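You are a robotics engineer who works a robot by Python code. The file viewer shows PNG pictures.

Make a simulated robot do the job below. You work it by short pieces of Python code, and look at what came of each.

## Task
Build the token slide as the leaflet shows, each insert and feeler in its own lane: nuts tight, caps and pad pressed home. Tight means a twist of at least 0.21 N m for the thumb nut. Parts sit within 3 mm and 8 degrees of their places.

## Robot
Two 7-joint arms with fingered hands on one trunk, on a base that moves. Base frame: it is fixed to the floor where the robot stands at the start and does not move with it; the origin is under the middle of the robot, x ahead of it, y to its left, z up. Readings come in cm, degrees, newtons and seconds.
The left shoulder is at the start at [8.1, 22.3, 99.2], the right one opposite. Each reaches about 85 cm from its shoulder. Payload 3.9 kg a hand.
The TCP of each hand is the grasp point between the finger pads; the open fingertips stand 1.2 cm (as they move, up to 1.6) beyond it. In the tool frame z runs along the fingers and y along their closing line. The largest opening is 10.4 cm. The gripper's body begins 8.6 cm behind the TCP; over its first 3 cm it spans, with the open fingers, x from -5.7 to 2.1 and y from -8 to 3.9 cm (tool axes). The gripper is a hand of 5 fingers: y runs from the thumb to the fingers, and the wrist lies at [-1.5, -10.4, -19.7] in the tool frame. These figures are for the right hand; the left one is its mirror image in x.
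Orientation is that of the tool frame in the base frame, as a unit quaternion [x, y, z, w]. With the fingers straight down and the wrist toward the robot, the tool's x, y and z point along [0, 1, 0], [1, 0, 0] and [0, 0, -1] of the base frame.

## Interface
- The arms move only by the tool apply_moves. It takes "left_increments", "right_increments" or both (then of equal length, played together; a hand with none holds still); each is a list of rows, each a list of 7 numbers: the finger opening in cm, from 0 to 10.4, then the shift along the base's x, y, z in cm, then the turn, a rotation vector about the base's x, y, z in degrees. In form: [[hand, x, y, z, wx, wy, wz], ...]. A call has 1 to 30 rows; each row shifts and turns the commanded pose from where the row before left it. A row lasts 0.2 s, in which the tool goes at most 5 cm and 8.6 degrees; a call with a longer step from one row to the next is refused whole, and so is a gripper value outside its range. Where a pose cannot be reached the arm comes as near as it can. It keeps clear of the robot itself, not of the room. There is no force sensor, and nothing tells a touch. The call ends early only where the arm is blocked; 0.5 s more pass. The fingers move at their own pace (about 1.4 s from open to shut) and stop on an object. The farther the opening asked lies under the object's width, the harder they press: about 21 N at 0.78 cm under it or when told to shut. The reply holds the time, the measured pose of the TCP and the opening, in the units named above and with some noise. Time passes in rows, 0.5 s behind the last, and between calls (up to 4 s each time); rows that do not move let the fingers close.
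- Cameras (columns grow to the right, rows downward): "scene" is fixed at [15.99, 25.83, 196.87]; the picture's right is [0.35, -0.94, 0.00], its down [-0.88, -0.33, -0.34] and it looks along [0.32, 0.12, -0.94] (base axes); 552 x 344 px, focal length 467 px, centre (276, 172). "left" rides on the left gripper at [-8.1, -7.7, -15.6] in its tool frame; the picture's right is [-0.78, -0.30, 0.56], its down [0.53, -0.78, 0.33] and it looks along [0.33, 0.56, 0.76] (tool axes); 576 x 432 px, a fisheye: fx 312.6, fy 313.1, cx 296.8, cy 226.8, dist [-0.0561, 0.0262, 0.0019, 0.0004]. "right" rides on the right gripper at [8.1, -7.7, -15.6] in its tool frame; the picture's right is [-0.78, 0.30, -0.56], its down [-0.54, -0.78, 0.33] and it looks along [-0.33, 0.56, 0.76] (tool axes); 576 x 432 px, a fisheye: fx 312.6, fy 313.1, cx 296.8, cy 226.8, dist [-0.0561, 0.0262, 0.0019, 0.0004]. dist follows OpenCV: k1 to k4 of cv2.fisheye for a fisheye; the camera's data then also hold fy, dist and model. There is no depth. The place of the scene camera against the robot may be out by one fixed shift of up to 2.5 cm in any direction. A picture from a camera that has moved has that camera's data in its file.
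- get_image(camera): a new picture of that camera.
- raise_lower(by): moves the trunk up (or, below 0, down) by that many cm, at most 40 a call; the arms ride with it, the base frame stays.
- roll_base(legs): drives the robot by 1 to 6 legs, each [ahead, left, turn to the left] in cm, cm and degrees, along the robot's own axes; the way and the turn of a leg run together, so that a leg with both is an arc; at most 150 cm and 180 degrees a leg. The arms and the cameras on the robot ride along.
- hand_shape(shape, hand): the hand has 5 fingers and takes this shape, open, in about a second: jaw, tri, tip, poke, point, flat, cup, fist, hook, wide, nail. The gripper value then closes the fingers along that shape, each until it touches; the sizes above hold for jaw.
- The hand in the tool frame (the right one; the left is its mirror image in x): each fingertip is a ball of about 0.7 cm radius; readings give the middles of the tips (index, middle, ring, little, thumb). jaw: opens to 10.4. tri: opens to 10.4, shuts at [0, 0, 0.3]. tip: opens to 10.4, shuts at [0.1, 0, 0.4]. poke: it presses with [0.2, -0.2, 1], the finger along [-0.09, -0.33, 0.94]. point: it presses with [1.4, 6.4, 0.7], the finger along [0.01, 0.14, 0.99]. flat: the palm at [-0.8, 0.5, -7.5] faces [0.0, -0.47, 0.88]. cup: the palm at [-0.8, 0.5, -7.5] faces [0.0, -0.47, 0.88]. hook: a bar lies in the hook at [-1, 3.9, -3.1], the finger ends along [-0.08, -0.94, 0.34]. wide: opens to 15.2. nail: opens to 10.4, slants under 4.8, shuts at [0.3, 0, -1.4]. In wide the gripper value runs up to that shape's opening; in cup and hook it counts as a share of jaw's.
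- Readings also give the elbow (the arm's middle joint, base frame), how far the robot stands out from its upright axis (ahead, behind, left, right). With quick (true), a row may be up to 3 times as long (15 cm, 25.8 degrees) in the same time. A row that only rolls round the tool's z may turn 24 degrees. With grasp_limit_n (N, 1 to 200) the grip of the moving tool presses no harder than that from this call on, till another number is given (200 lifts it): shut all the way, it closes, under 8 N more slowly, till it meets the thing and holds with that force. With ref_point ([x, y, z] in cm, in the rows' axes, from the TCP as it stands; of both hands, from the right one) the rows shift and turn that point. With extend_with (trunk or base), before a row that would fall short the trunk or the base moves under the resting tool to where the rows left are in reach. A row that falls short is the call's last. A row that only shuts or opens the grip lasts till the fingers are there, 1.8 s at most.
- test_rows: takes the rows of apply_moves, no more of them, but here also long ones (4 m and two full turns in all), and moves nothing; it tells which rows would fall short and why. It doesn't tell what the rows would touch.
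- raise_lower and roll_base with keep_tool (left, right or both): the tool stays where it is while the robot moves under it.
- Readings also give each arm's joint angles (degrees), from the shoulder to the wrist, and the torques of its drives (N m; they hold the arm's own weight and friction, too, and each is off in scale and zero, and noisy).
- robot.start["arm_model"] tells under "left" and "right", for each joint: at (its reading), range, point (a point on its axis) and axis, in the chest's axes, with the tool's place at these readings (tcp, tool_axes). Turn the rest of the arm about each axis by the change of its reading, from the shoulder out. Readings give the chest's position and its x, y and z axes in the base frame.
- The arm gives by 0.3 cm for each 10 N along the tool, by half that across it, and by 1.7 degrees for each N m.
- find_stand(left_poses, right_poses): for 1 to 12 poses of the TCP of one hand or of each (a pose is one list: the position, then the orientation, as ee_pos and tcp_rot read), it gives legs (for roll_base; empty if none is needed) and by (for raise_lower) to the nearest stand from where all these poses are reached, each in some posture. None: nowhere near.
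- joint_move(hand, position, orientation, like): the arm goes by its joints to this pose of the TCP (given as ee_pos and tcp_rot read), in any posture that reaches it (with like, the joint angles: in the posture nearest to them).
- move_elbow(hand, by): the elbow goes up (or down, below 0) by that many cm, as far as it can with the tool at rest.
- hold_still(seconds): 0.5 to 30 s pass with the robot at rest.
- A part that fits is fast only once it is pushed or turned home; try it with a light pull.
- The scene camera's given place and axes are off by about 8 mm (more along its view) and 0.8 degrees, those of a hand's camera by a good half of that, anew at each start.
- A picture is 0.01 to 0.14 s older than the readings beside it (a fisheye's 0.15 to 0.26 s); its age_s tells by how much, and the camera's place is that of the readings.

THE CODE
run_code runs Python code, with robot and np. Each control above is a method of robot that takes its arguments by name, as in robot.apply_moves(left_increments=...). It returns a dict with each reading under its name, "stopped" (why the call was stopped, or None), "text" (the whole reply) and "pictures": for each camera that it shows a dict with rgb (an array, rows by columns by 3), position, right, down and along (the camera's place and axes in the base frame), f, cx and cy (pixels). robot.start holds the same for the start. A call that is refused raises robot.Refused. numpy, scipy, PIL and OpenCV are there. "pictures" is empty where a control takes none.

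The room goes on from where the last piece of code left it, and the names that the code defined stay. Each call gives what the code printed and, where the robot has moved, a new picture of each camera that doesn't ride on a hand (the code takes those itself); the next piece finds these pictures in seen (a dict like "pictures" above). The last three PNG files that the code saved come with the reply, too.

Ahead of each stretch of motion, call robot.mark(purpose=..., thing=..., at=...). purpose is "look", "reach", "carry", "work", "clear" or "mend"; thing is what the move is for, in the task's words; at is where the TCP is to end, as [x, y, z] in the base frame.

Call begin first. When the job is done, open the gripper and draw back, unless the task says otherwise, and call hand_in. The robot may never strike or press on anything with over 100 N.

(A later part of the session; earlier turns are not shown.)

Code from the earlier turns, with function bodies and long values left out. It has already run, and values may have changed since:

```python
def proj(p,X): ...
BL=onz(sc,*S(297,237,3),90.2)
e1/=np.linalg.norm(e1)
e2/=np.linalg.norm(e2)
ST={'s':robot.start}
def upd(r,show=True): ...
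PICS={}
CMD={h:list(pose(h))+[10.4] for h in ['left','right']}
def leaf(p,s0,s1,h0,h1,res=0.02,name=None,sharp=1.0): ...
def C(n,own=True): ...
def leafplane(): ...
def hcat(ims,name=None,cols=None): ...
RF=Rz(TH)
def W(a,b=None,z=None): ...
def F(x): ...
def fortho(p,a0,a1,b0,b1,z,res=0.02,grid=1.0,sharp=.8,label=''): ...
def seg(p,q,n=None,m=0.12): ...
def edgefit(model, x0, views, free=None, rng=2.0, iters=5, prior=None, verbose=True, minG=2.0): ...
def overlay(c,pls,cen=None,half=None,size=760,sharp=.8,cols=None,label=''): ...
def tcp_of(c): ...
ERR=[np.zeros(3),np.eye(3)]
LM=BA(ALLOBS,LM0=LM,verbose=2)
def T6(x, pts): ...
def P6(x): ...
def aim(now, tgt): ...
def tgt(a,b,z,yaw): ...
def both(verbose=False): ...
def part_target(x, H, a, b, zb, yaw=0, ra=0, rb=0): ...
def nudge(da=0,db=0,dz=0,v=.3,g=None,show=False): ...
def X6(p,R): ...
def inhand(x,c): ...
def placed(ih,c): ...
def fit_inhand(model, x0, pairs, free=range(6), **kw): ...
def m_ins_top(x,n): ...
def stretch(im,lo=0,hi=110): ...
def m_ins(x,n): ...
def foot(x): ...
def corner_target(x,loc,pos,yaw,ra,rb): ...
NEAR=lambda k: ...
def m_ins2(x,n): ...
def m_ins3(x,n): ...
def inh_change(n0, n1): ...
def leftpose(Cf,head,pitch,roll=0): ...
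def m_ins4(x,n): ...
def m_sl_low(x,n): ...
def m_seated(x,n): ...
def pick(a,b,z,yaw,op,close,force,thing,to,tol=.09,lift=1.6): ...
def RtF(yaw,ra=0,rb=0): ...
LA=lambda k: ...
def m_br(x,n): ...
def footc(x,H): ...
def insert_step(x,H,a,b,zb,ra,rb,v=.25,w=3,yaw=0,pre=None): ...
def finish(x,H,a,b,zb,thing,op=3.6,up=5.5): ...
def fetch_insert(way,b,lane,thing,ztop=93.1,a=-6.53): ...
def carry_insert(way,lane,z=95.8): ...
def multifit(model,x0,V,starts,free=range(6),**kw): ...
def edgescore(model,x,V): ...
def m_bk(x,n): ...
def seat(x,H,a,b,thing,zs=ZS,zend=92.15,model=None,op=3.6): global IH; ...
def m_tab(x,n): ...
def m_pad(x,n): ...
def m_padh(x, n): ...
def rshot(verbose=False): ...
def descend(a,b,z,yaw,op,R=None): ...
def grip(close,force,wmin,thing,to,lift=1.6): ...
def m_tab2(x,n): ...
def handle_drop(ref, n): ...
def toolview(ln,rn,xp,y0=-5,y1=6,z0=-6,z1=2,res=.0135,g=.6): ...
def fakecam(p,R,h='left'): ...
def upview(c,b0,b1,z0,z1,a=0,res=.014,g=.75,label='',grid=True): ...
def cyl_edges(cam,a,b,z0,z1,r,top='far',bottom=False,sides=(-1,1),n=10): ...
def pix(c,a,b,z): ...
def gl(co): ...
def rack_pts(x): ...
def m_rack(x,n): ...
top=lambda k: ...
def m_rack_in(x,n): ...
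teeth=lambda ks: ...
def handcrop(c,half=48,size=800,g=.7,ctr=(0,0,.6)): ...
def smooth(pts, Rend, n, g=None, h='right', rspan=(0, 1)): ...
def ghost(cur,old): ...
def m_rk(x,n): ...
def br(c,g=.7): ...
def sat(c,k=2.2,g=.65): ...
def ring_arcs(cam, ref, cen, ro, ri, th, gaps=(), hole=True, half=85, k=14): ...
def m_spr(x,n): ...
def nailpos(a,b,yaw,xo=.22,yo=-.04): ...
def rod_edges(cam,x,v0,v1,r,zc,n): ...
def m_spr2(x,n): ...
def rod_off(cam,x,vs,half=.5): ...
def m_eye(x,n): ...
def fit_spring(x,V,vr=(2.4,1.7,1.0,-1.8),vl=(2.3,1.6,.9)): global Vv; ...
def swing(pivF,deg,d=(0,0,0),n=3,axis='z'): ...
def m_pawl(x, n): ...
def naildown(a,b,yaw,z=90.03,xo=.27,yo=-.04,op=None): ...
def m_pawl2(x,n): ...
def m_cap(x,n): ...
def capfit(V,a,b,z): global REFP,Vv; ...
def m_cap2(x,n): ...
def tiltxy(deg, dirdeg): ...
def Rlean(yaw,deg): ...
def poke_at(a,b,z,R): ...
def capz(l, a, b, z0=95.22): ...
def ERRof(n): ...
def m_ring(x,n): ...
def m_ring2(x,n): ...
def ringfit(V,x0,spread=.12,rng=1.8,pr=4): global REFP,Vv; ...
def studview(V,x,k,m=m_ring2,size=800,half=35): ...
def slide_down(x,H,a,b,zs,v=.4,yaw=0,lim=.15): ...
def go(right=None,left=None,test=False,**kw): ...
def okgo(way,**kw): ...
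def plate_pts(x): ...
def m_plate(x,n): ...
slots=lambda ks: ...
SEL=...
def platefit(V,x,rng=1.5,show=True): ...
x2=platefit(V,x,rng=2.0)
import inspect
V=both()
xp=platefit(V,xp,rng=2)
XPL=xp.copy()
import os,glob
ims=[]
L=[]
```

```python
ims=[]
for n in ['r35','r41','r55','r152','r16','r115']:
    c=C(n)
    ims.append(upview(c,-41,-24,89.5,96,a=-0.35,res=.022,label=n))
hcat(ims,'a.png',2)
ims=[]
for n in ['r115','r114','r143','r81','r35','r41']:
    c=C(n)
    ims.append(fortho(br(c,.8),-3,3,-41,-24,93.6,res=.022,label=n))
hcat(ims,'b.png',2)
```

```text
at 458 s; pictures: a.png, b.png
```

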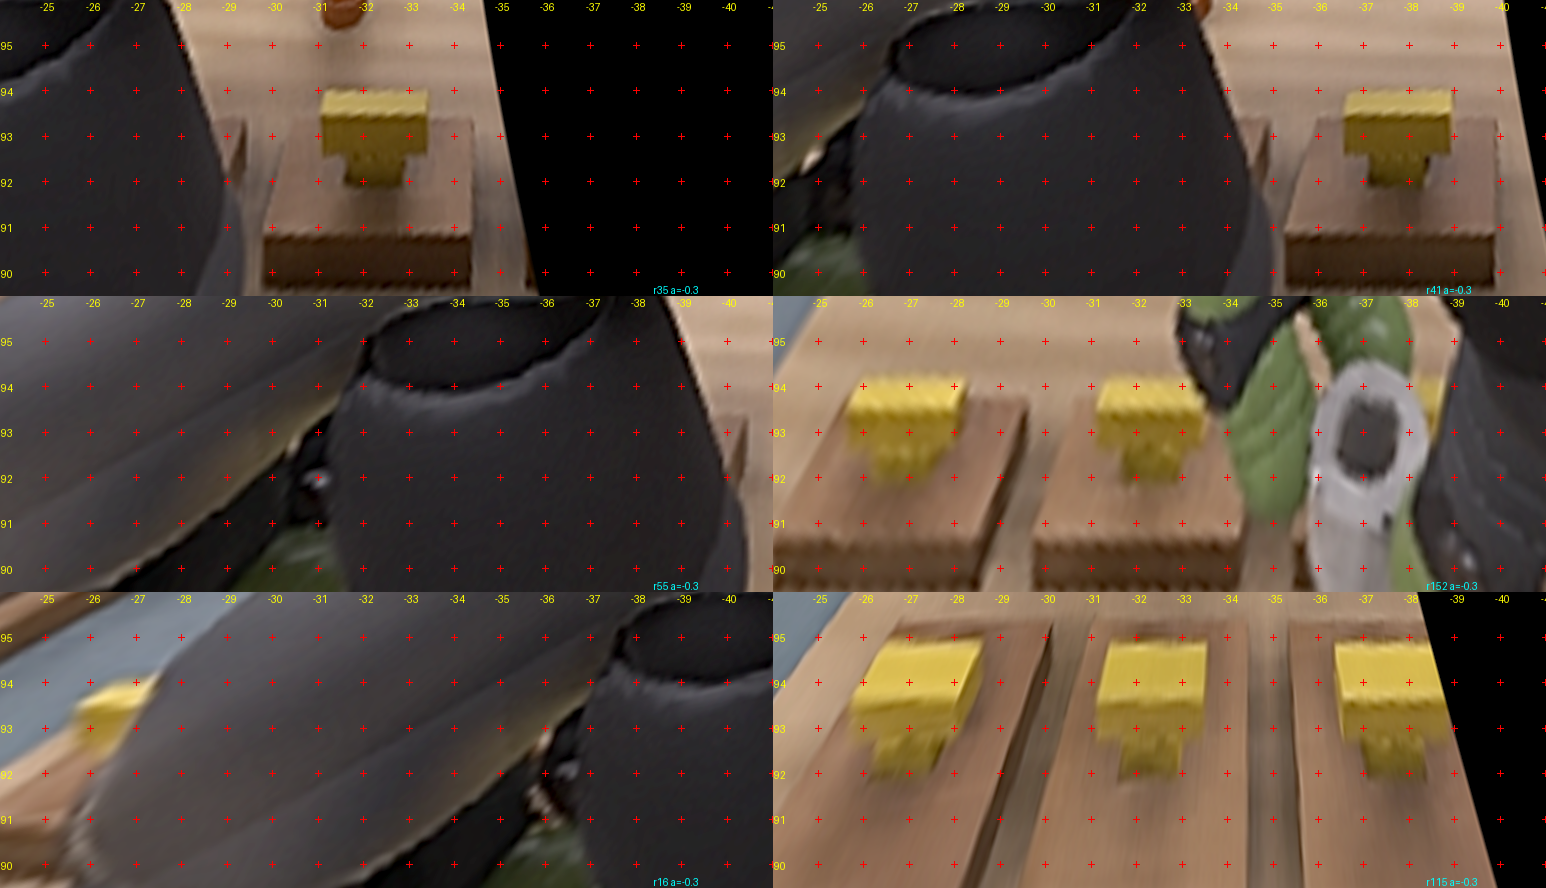

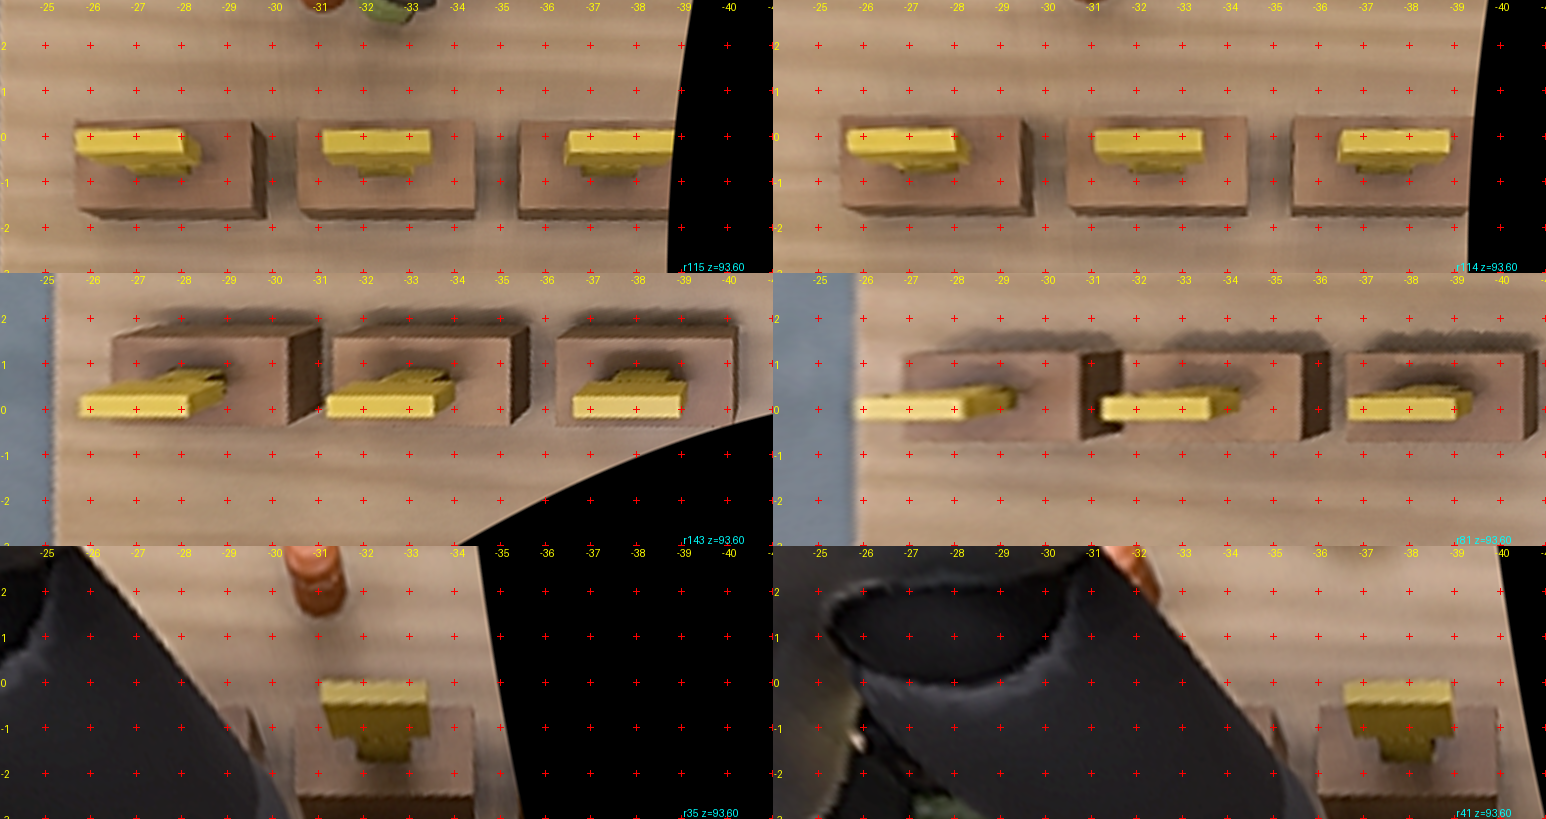

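```python
print([n for n in PICS][:40])
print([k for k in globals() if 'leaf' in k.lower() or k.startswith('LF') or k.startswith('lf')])
import types
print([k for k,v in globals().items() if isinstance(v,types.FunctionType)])
```

```text
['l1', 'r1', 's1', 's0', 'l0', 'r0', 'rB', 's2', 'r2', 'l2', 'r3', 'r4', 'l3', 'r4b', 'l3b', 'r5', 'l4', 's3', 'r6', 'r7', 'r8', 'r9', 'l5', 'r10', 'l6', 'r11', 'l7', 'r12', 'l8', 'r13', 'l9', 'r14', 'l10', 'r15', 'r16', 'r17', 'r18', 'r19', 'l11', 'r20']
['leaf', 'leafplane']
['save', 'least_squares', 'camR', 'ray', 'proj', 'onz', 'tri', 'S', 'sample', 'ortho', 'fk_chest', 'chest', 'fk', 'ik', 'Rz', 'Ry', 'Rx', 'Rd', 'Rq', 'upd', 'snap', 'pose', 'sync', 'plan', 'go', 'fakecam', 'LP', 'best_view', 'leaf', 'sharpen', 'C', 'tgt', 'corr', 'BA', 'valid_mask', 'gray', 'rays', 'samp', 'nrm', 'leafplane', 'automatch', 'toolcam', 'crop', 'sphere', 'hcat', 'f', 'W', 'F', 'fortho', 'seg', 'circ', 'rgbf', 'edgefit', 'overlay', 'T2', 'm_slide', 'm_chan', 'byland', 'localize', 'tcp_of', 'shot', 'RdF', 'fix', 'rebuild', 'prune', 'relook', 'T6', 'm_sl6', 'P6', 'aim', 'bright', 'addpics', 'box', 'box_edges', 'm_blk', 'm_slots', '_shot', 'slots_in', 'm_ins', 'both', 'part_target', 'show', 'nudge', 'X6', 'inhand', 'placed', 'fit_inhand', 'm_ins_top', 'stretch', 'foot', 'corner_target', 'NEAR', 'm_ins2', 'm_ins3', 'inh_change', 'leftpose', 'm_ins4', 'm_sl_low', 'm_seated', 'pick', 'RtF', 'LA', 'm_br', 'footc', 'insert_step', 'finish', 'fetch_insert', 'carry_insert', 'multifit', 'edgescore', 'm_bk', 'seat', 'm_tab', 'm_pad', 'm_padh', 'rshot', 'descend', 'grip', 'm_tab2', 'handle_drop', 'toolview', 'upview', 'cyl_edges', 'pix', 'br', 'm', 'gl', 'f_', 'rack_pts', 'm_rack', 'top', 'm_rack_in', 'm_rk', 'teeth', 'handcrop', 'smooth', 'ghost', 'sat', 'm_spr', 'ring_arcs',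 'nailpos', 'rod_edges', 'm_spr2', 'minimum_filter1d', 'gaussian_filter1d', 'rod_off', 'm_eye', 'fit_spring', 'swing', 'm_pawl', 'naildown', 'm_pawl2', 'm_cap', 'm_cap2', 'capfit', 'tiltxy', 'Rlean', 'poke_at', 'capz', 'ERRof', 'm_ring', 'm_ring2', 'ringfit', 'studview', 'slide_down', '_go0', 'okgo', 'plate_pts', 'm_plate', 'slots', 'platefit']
at 458 s; pictures: none, as the robot has not moved
```

```python
c0,nn=leafplane()
print(F(BL),F(LM['leafBR']),F(LM['leafTL']))
Wd=np.linalg.norm(np.array(LM['leafBR'])-BL); Hh=np.linalg.norm(np.array(LM['leafTL'])-BL); print(Wd,Hh)
def bestviews(p,k=8):
    L=[]
    for n in PICS:
        try: c=C(n)
        except Exception: continue
        d=p-np.array(c['position']); 
        if d@np.array(c['along'])<=0: continue
        uv=proj(c,p[None])[0]
        if not(20<uv[0]<c['rgb'].shape[1]-20 and 20<uv[1]<c['rgb'].shape[0]-20): continue
        u1=proj(c,(p+e1)[None])[0]-uv; u2=proj(c,(p+e2)[None])[0]-uv
        L.append((round(np.sqrt(abs(u1[0]*u2[1]-u1[1]*u2[0])),1),n))
    return sorted(L)[::-1][:k]
for s_,h_ in [(Wd*.7,Hh*.45),(Wd*.1,Hh*.2),(Wd*.8,Hh*.2)]: print(s_,h_,bestviews(BL+e1*s_+e2*h_,14))
im=leaf(C('l1'),0,Wd,0,Hh,res=.03,name='a.png')
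```

```text
[16.61 24.84 90.2 ] [ 14.19 -16.38  90.41] [ 31.36  24.79 116.3 ]
41.29158185261124 29.984255284749214
28.904107296827863 13.492914878137146 [(np.float64(13.6), 'rB'), (np.float64(11.7), 'r149'), (np.float64(11.6), 'r166'), (np.float64(11.6), 'r165'), (np.float64(11.3), 'r138'), (np.float64(11.3), 'r137'), (np.float64(11.3), 'r136'), (np.float64(11.2), 'r93'), (np.float64(11.2), 'r164'), (np.float64(11.2), 'r148'), (np.float64(11.2), 'r109'), (np.float64(11.1), 'r92'), (np.float64(11.1), 'r112'), (np.float64(11.0), 'r91')]
4.129158185261124 5.996851056949843 [(np.float64(9.0), 'l9'), (np.float64(9.0), 'l8'), (np.float64(9.0), 'l7'), (np.float64(9.0), 'l6'), (np.float64(9.0), 'l5'), (np.float64(9.0), 'l4'), (np.float64(9.0), 'l3b'), (np.float64(9.0), 'l30'), (np.float64(9.0), 'l3'), (np.float64(9.0), 'l29'), (np.float64(9.0), 'l28'), (np.float64(9.0), 'l27'), (np.float64(9.0), 'l26'), (np.float64(9.0), 'l25')]
33.03326548208899 5.996851056949843 [(np.float64(11.5), 'r112'), (np.float64(11.2), 'r111'), (np.float64(11.1), 'r110'), (np.float64(11.0), 'r109'), (np.float64(10.9), 'r149'), (np.float64(10.8), 'r123'), (np.float64(10.8), 'r121'), (np.float64(10.8), 'r120'), (np.float64(10.7), 'r122'), (np.float64(10.6), 'rB'), (np.float64(10.6), 'r138'), (np.float64(10.6), 'r137'), (np.float64(10.6), 'r136'), (np.float64(10.6), 'r119')]
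at 458 s; pictures: a.png
```

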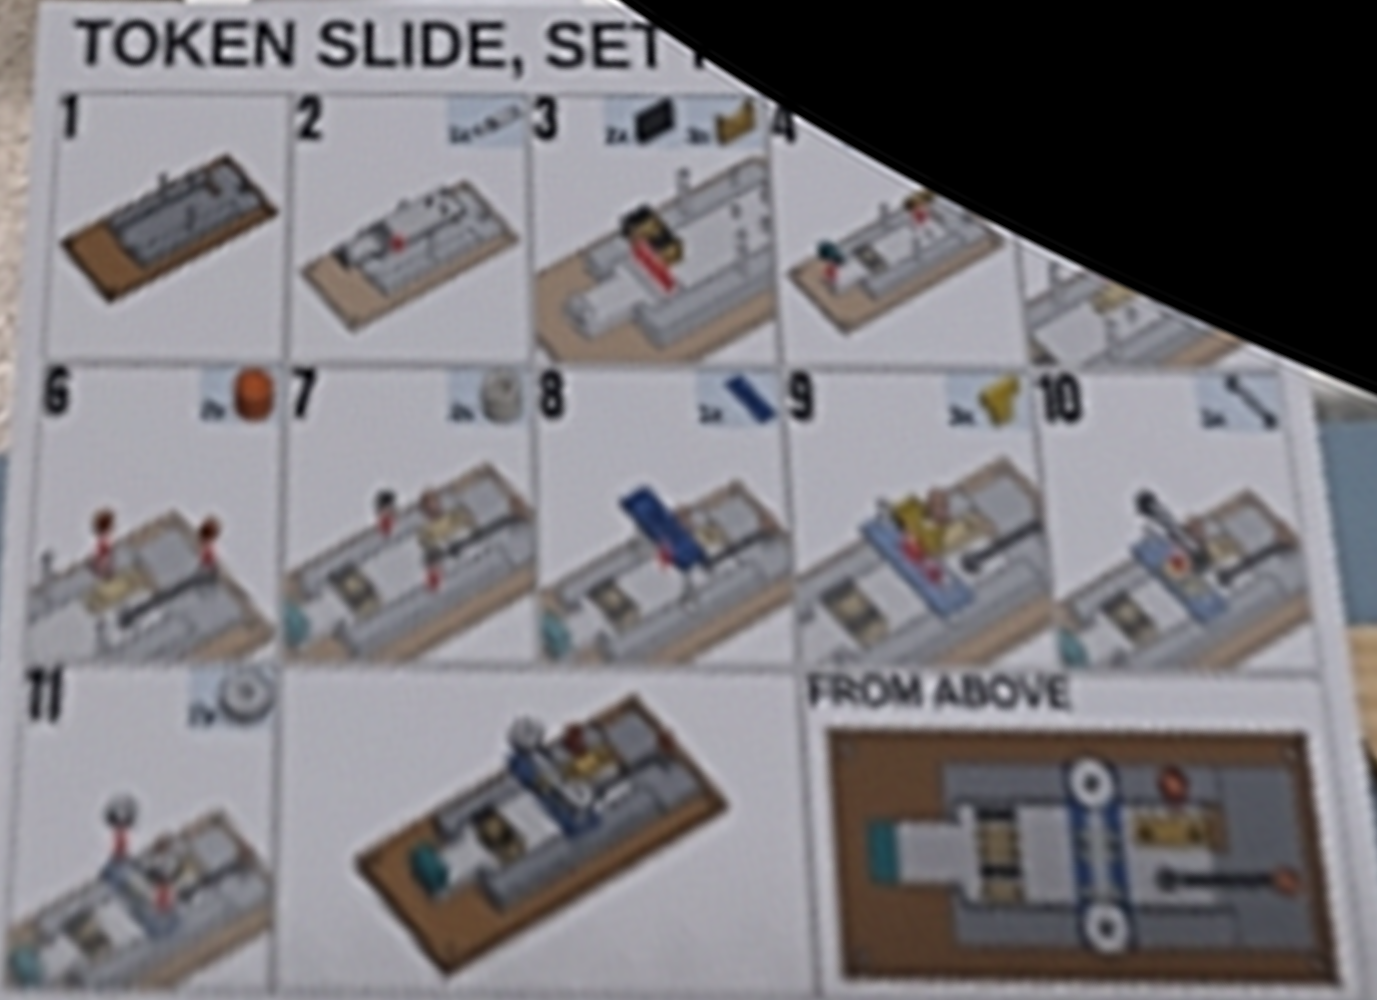

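```python
ims=[leaf(C('rB'),22,41,9,20,res=.024),leaf(C('r112'),23,41,0,10,res=.024),leaf(C('rB'),23,41,0,10,res=.024),leaf(C('l9'),0,19,0,11,res=.024)]
hcat(ims,'a.png',2)
```

```text
at 458 s; pictures: a.png
```

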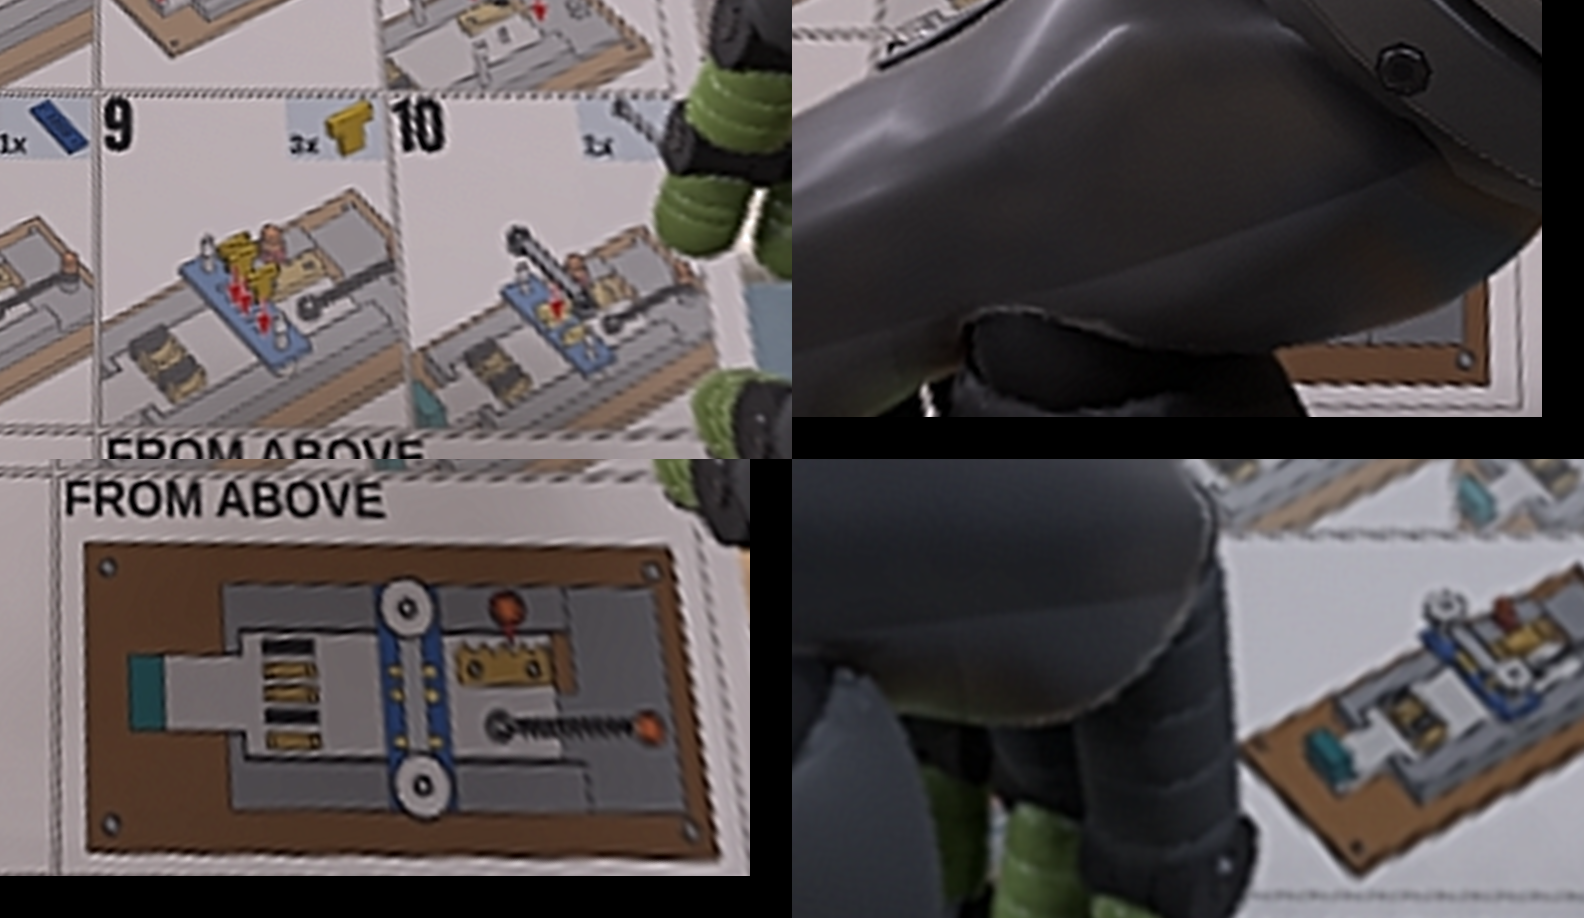

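```python
def feel_pts(x):
    hl,ht,hh,sw,L=x[6:11]; E={}
    for s in (-1,1):
        E['topL%+d'%s]=seg((s*ht,-hl,0),(s*ht,hl,0),14,.12); E['topE%+d'%s]=seg((-ht,s*hl,0),(ht,s*hl,0),4,.1)
        E['tipL%+d'%s]=seg((s*ht,-sw,-L),(s*ht,sw,-L),7,.12); E['tipE%+d'%s]=seg((-ht,s*sw,-L),(ht,s*sw,-L),4,.1)
        for q in (-1,1):
            E['hv%+d%+d'%(s,q)]=seg((s*ht,q*hl,0),(s*ht,q*hl,-hh),5,.12)
            E['sh%+d%+d'%(s,q)]=seg((s*ht,q*hl,-hh),(s*ht,q*sw,-hh),4,.1)
            E['su%+d%+d'%(s,q)]=seg((s*ht,q*sw,-hh-.1),(s*ht,q*sw,-hh-.6),4,.05)
            E['sv%+d%+d'%(s,q)]=seg((s*ht,q*sw,-hh-.1),(s*ht,q*sw,-L+.1),12,.05)
            E['sl%+d%+d'%(s,q)]=seg((s*ht,q*sw,-L+.9),(s*ht,q*sw,-L+.1),7,.05)
        E['botE%+d'%s]=seg((-ht,s*hl,-hh),(ht,s*hl,-hh),4,.1)
    return E
def m_feel(x,n):
    E=feel_pts(x); return [T6(x,E[q] if isinstance(q,str) else E[q[0]][q[1]]) for q in SEL[n]]
TOPS=['topL-1','topL+1','topE-1','topE+1']
FE={}
for k,(b,ns) in enumerate([(-26.9,['r115','r114','r143','r81','r152','r150']),(-32.3,['r115','r114','r143','r81','r35','r106','r150']),(-37.7,['r114','r143','r81','r41','r106','r150'])]):
    V_={n:C(n) for n in ns}
    for n in ns:
        SEL[n]=list(TOPS)
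        if n in('r35','r41'): SEL[n]+=['hv-1-1','hv-1+1','sh-1-1','sh-1+1','su-1-1','su-1+1']
    x=np.array([-.02,b,93.45,0,0,0,1.15,.24,.8,.6,2.7])
    x=edgefit(m_feel,x,V_,free=[0,1,2,3,6,7,8,9],rng=1.5,prior=[1,1,1,10,5,5,.2,.2,.2,.2,.2]); FE[k]=x
    if k==1: hcat([overlay(br(V_[n],.85),m_feel(x,n),size=400,label=n) for n in V_],'a.png',4)
```

```text
fit [ -0.01 -26.71  93.38   0.36   0.     0.     1.19   0.24   0.8    0.6    2.7 ] sd [0.   0.01 0.01 0.33 0.01 0.   0.33 0.33] rms 0.20
fit [ -0.03 -32.22  93.39   0.24   0.     0.     1.19   0.24   0.9    0.67   2.7 ] sd [0.   0.01 0.01 0.27 0.01 0.   0.02 0.02] rms 0.33
fit [ -0.03 -37.72  93.4    0.2    0.     0.     1.19   0.24   0.9    0.67   2.7 ] sd [0.   0.01 0.01 0.28 0.01 0.   0.02 0.02] rms 0.30
at 458 s; pictures: a.png
```

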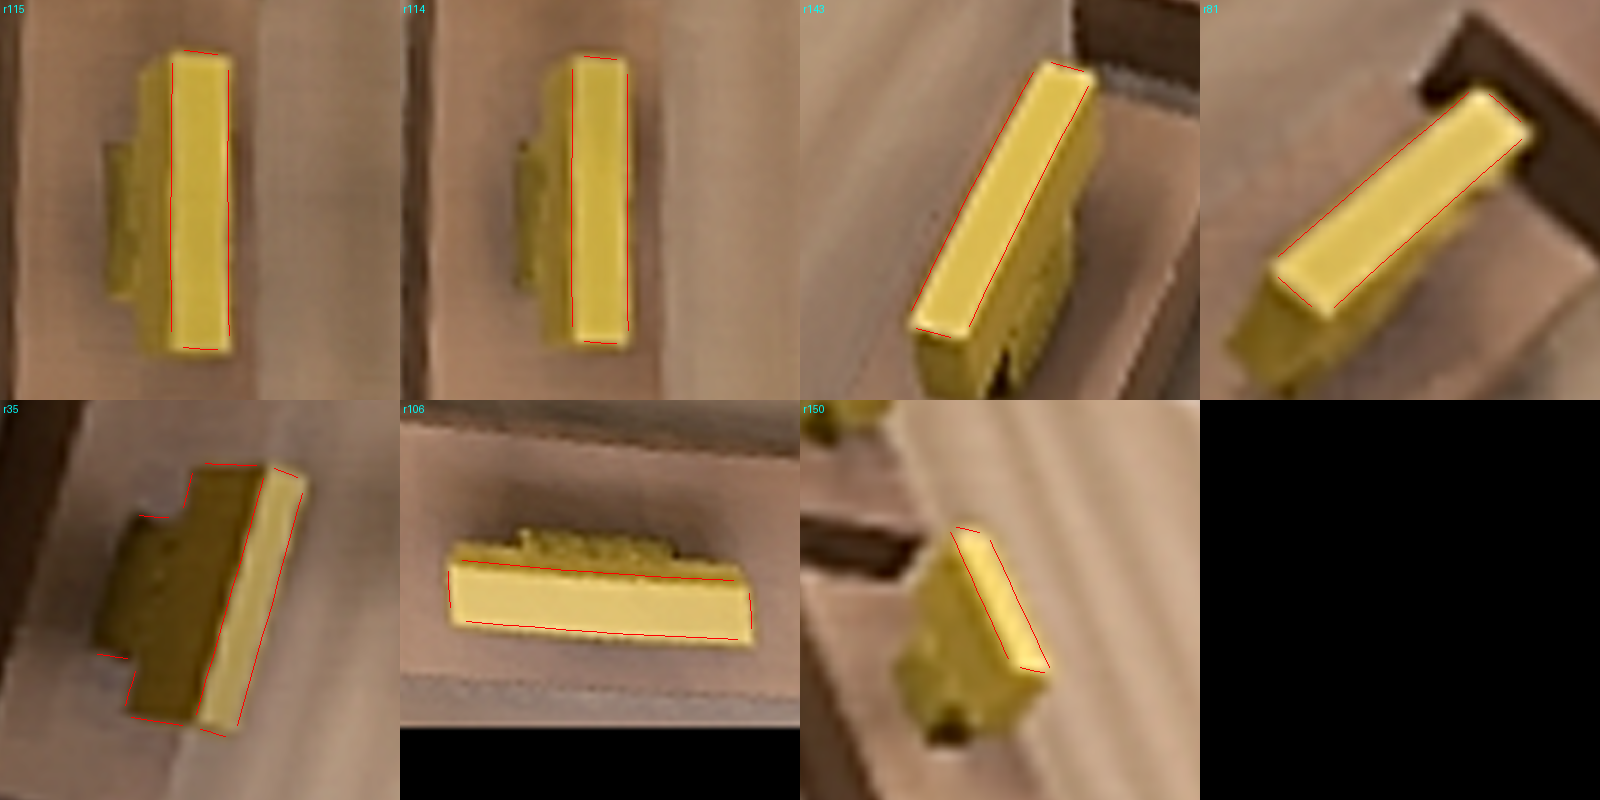

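```python
robot.mark(purpose='clear',thing='blue plate',at=list(W(0,-1.6,99.5)))
p0=CMD['right'][0].copy()
okgo([(p0+[0,0,.8],None,4.2,.8),(p0+[0,0,2.5],None,4.2,1.7),(p0+[0,0,4.8],None,4.2,2.4)],show=False)
robot.mark(purpose='reach',thing='first feeler',at=list(W(0,-26.7,93.3)))
ERR[0]=RF@[.03,-.14,.08]; ERR[1]=np.eye(3)
p_,R_=tgt(0.0,-26.71,97.3,90)
okgo(smooth([W(.3,-6,100.6),W(.6,-20,100.3),p_],R_,9,4.2),show=False)
r=robot.hand_shape(shape='tip',hand='right'); upd(r,False); CMD['right'][2]=10.4
V=both(); rn,lnm=list(V)
hcat([handcrop(V[rn],half=110,size=800), overlay(br(V[lnm],.85),m_plate(XPL,'l166'),size=800,half=80)],'a.png')
```

```text
pic 167 lm 264 193 tcp(F) [ -0.1  -26.79  97.38] seen-cmd [-0.07 -0.22  0.16] w 10.03
at 463 s; pictures: scene, a.png
```

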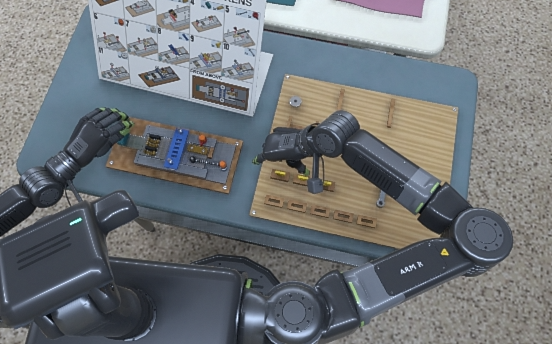

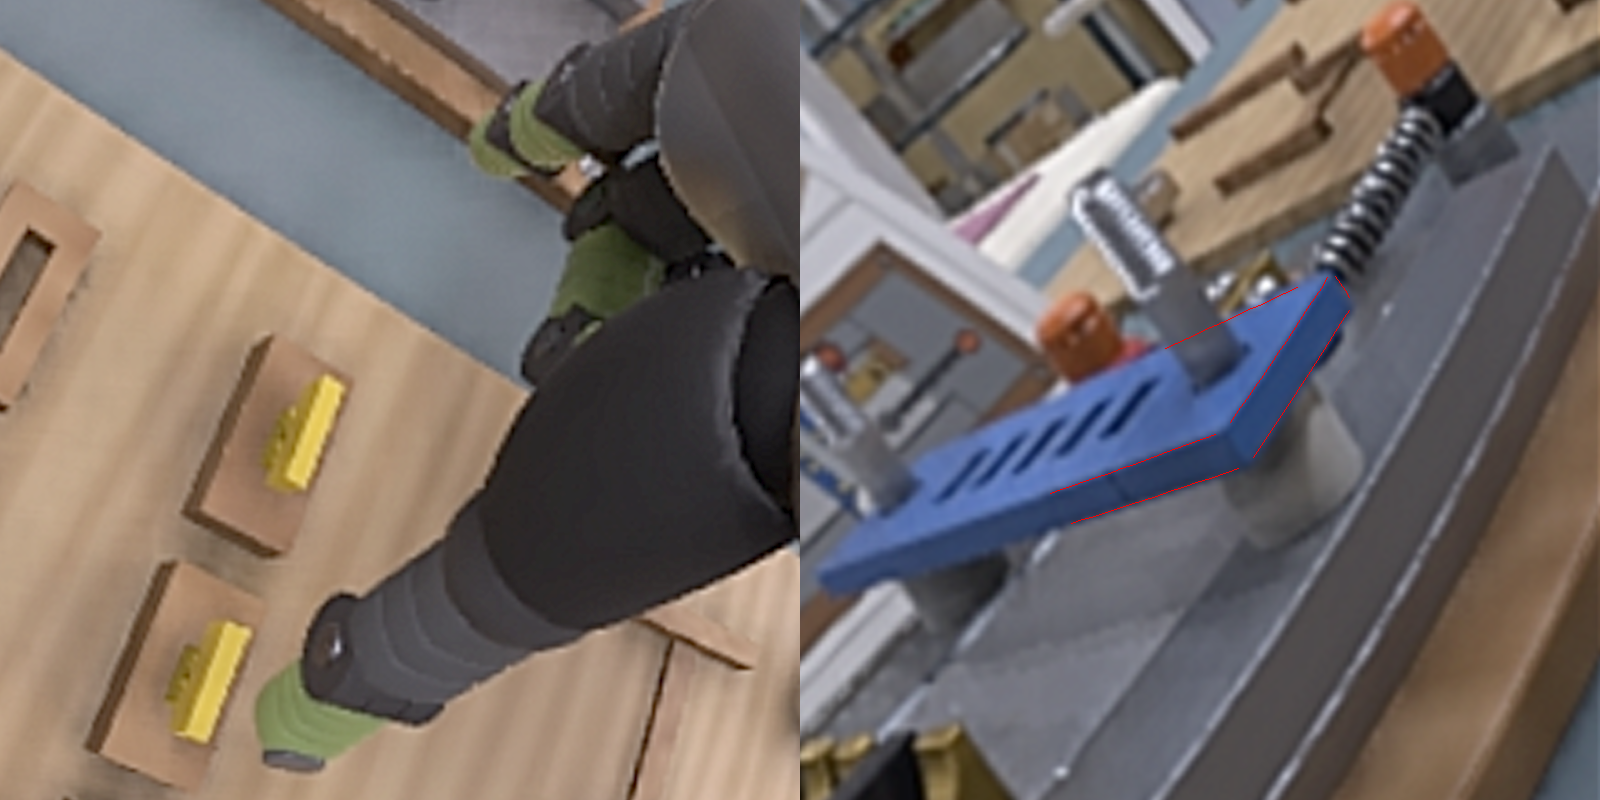

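```python
SEL[rn]=list(TOPS)
xf=edgefit(m_feel,FE[0],{rn:V[rn]},free=[0,1,3],rng=2); xf1=edgefit(m_feel,FE[1],{rn:V[rn]},free=[0,1,3],rng=2)
for n in ['r41','r55','r48']: print(n,F(tcp_of(C(n))[0]))
hcat([fortho(br(C(n)),F(tcp_of(C(n))[0])[0]-2.5,F(tcp_of(C(n))[0])[0]+2.5,F(tcp_of(C(n))[0])[1]-4,F(tcp_of(C(n))[0])[1]+4,92.85,res=.011,label=n) for n in ['r41','r55','r48']],'a.png',2)
print(ST['s']['right_fingertips'])
```

```text
fit [ -0.03 -26.7   93.38   0.52   0.     0.     1.19   0.24   0.8    0.6    2.7 ] sd [0.01 0.02 0.74] rms 0.13
fit [ -0.04 -32.23  93.39   0.5    0.     0.     1.19   0.24   0.9    0.67   2.7 ] sd [0.01 0.01 0.66] rms 0.12
r41 [ -6.52 -32.22  93.03]
r55 [ -6.64 -37.72  93.11]
r48 [ -6.56 -48.76  93.15]
[[0.03, 5.94, 0.17], [-0.91, -0.39, -4.72], [-2.49, -0.68, -5.5], [-3.63, -0.89, -6.22], [-0.01, -6.06, 0.08]]
at 463 s; pictures: a.png
```

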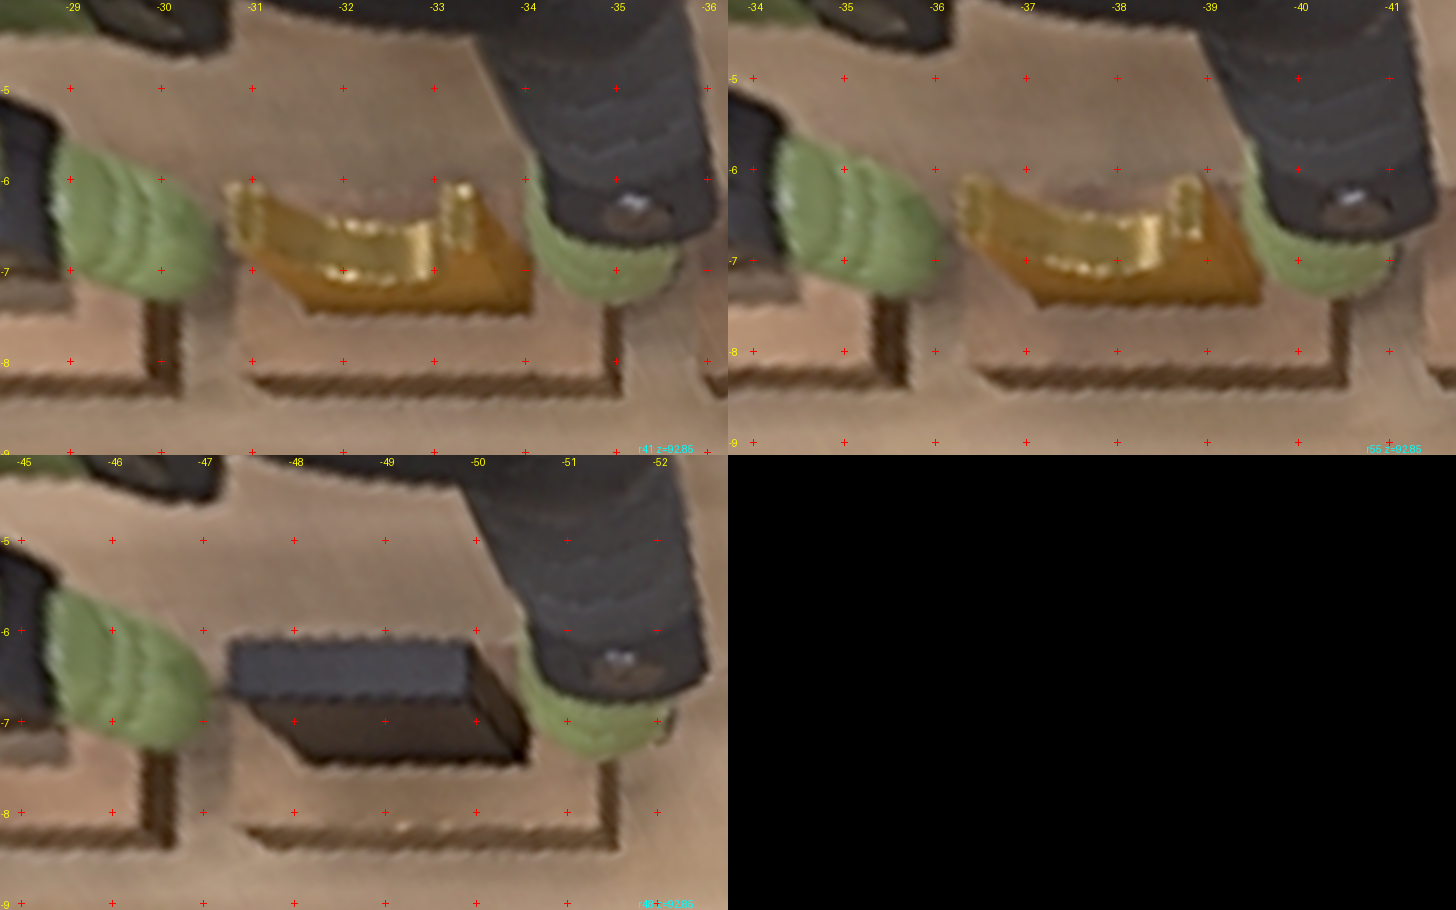

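```python
p_,R_=tgt(0.02,-26.72,93.25,90.3)
go(right=[(p_+[0,0,3.6],R_,7.5,.6),(p_+[0,0,3.0],R_,5.5,.6),(p_+[0,0,2.4],R_,3.4,.6),(p_+[0,0,1.8],R_,3.4,.6),(p_+[0,0,1.0],R_,3.4,.8),(p_,R_,3.4,.6)],show=False)
c=rshot(); print(ST['s']['right_fingertips'])
hcat([handcrop(c),fortho(br(c),-2.5,2.5,-30.7,-22.7,93.0,res=.01)],'a.png')
```

```text
r168 lm 240 tcp [ -0.02 -26.61  93.28] seen-cmd [-0.11 -0.11  0.19] w 3.45
[[-0.02, 2.38, 0.39], [-0.91, -0.39, -4.72], [-2.49, -0.68, -5.5], [-3.56, -0.78, -6.2], [-0.06, -2.52, 0.28]]
at 466 s; pictures: scene, a.png
```

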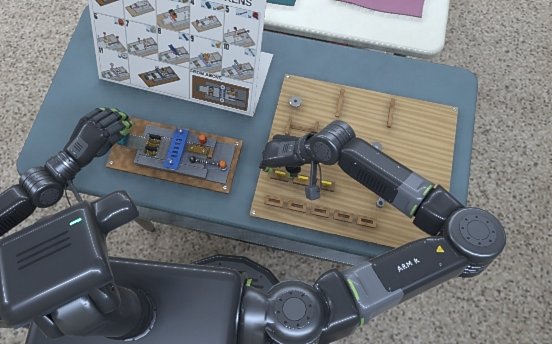

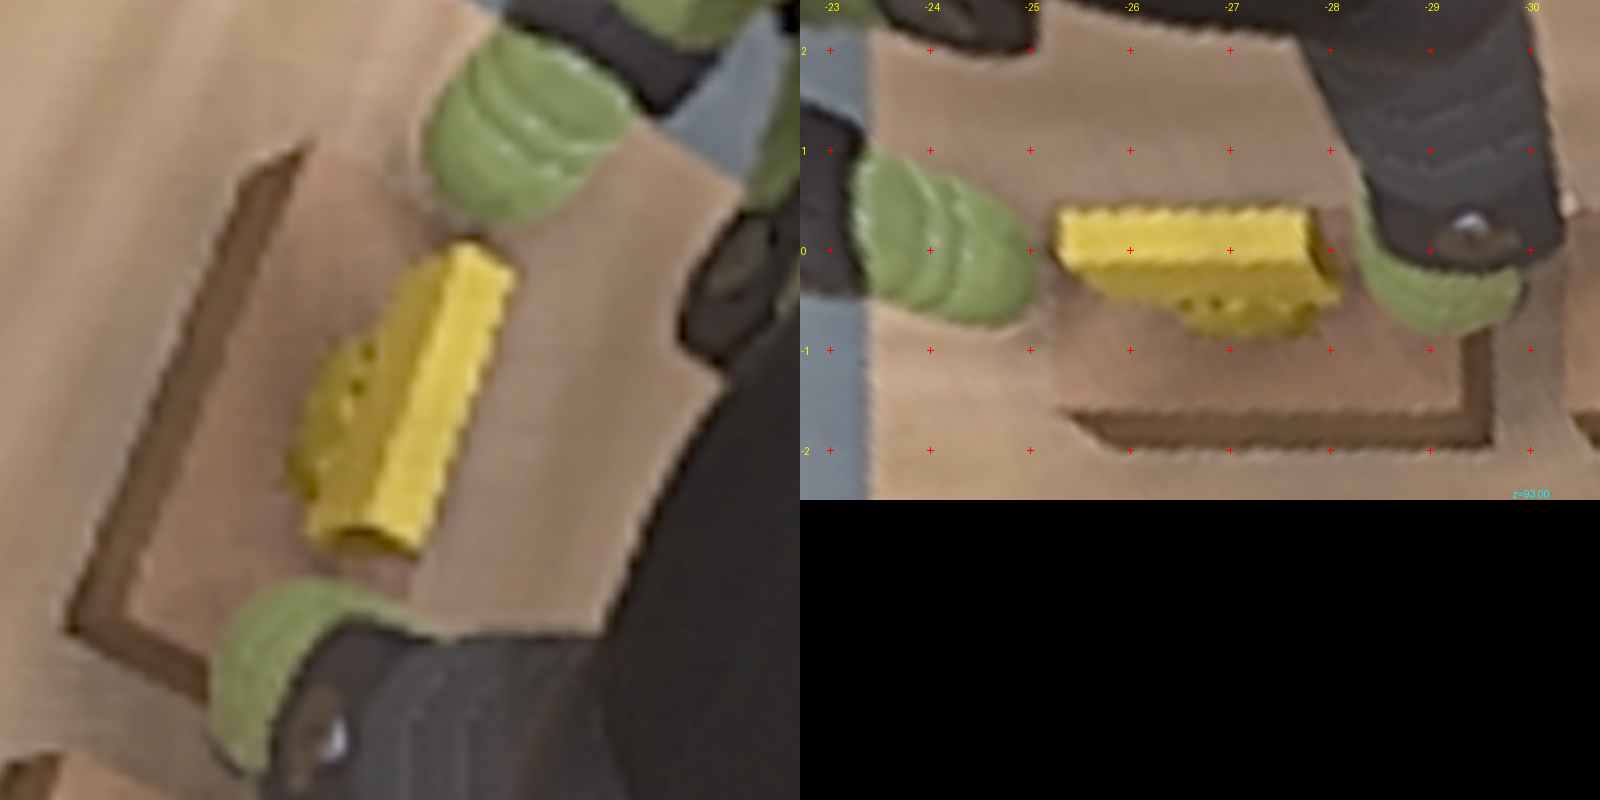

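```python
way=grip(0.0,8,1.5,'first feeler',W(LA(2),-1.55,96.6),lift=1.8)
go(right=way,show=False)
c=rshot(); print(ST['s']['right_fingertips'])
hcat([handcrop(c),upview(c,-30,-23.5,91,96,a=-.28,res=.008)],'a.png')
```

```text
closed 1.86 [-0.04, 1.47, 0.36] [0.02, -1.93, 0.3]
r169 lm 236 tcp [  0.02 -26.69  95.03] seen-cmd [-0.07 -0.19  0.13] w 1.85
[[-0.04, 1.47, 0.36], [-0.79, -0.28, -5.85], [-2.54, -0.52, -6.51], [-3.67, -0.44, -7.04], [0.02, -1.93, 0.3]]
at 469 s; pictures: scene, a.png
```

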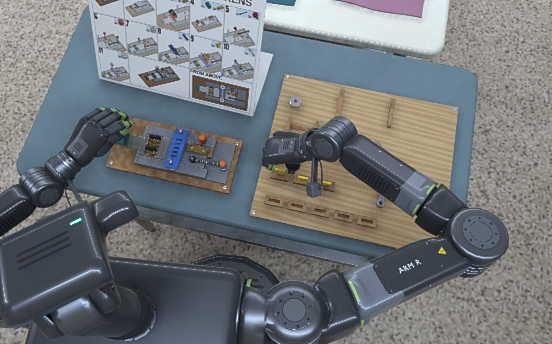

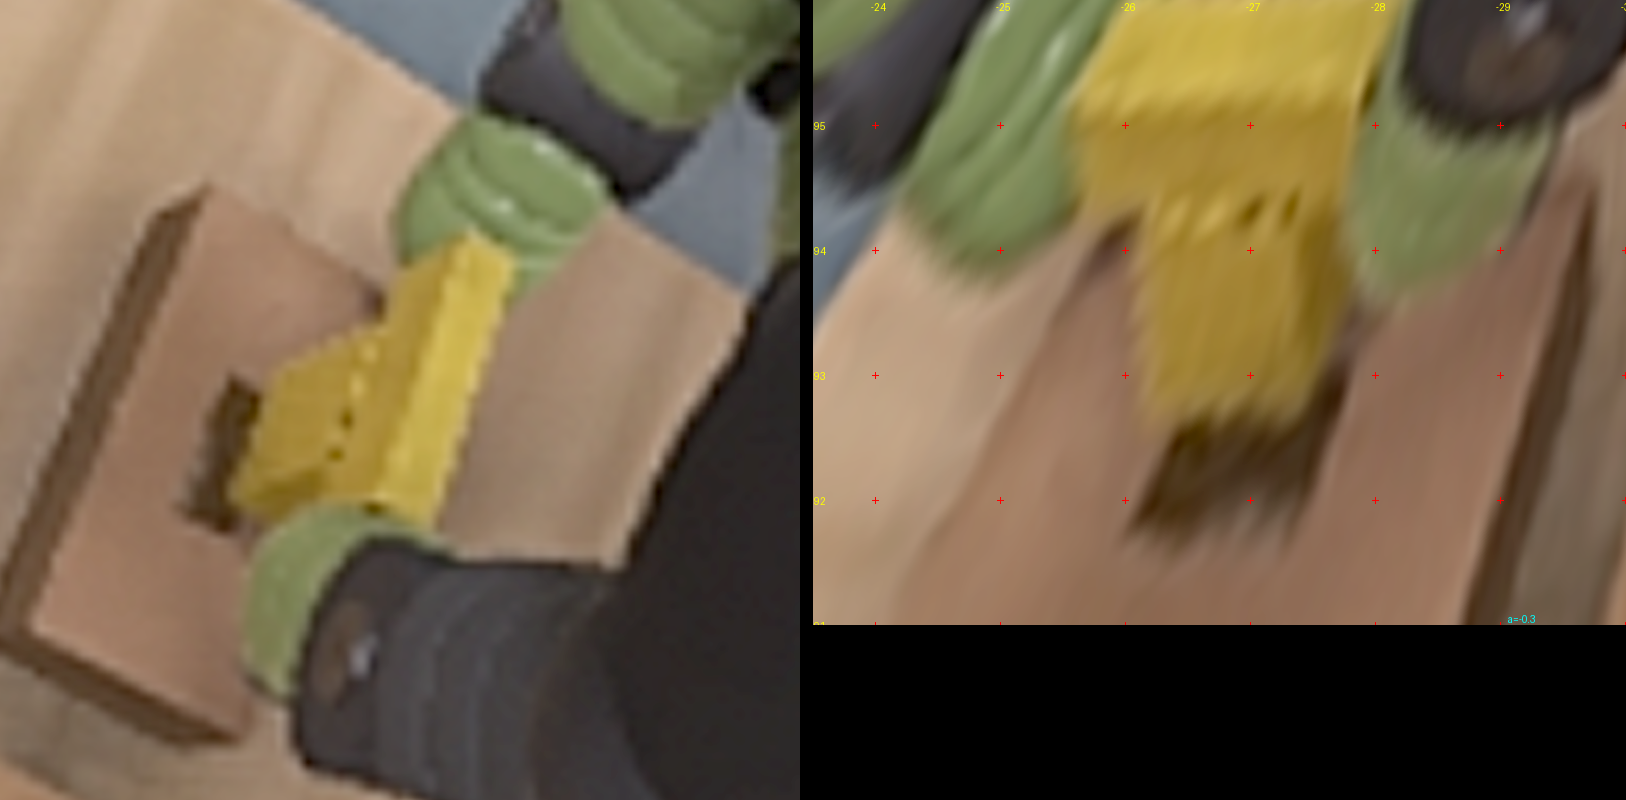

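```python
SEL['r169']=['topL-1','topL+1','topE+1','hv-1+1','sh-1+1','sv-1+1','sv-1-1','tipL-1']
x=np.array([0,-26.72,95.14,0.3,0,0,1.19,.24,.9,.65,2.6])
x=edgefit(m_feel,x,{'r169':c},free=[0,1,2,3,4,5],rng=2,prior=[.1,.1,.05,3,3,3]+[.1]*5)
IH=inhand(x,c); print(IH[0]); overlay(br(c),m_feel(x,'r169'),size=600).save('c.png')
def carry_feeler(x,lane,zb=95.75):
    ERRn=RF@[-.04,-.18,.17]
    t6=part_target(x,2.6,LA(lane)-.01,-1.545,zb); p_,R_=aim(x,t6); p_=p_+ERR[0]-ERRn; p0=CMD['right'][0]
    b0=F(p0)[1]
    way=smooth([W(.2,b0+3,98.2),W(.6*LA(lane),-12,100),p_+RF@[0,-1,1.3],p_],R_,int(8+(-b0)/5),None)
    okgo(way,show=False); ERR[0]=ERRn
    V=both(); rn=list(V)[0]; return V,np.r_[placed(IH,V[rn]),x[6:]]
print(LA(2),LA(3),LA(5))
V,x=carry_feeler(x,2); rn,lnm=list(V); print(x,footc(x,2.6))
hcat([handcrop(V[rn]),overlay(br(V[lnm],.85),[T6(x,e) for e in feel_pts(x).values()][:2],half=40,size=800,cen=W(1,-1.5,96.3))],'a.png')
```

```text
fit [ -0.01 -26.65  95.14  -0.08  -2.32  -0.41   1.19   0.24   0.9    0.65   2.6 ] sd [0.04 0.05 0.07 0.79 1.31 0.42] rms 0.26
[ 0.03  0.04 -0.11]
1.038 -0.012 -2.112
pic 170 lm 124 103 tcp(F) [ 1.01 -1.6  98.23] seen-cmd [-0.09 -0.19  0.17] w 1.85
[ 0.98 -1.56 98.34  0.09 -0.21 -0.16  1.19  0.24  0.9   0.65  2.6 ] [ 0.98 -1.57 95.74]
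at 473 s; pictures: scene, c.png, a.png
```

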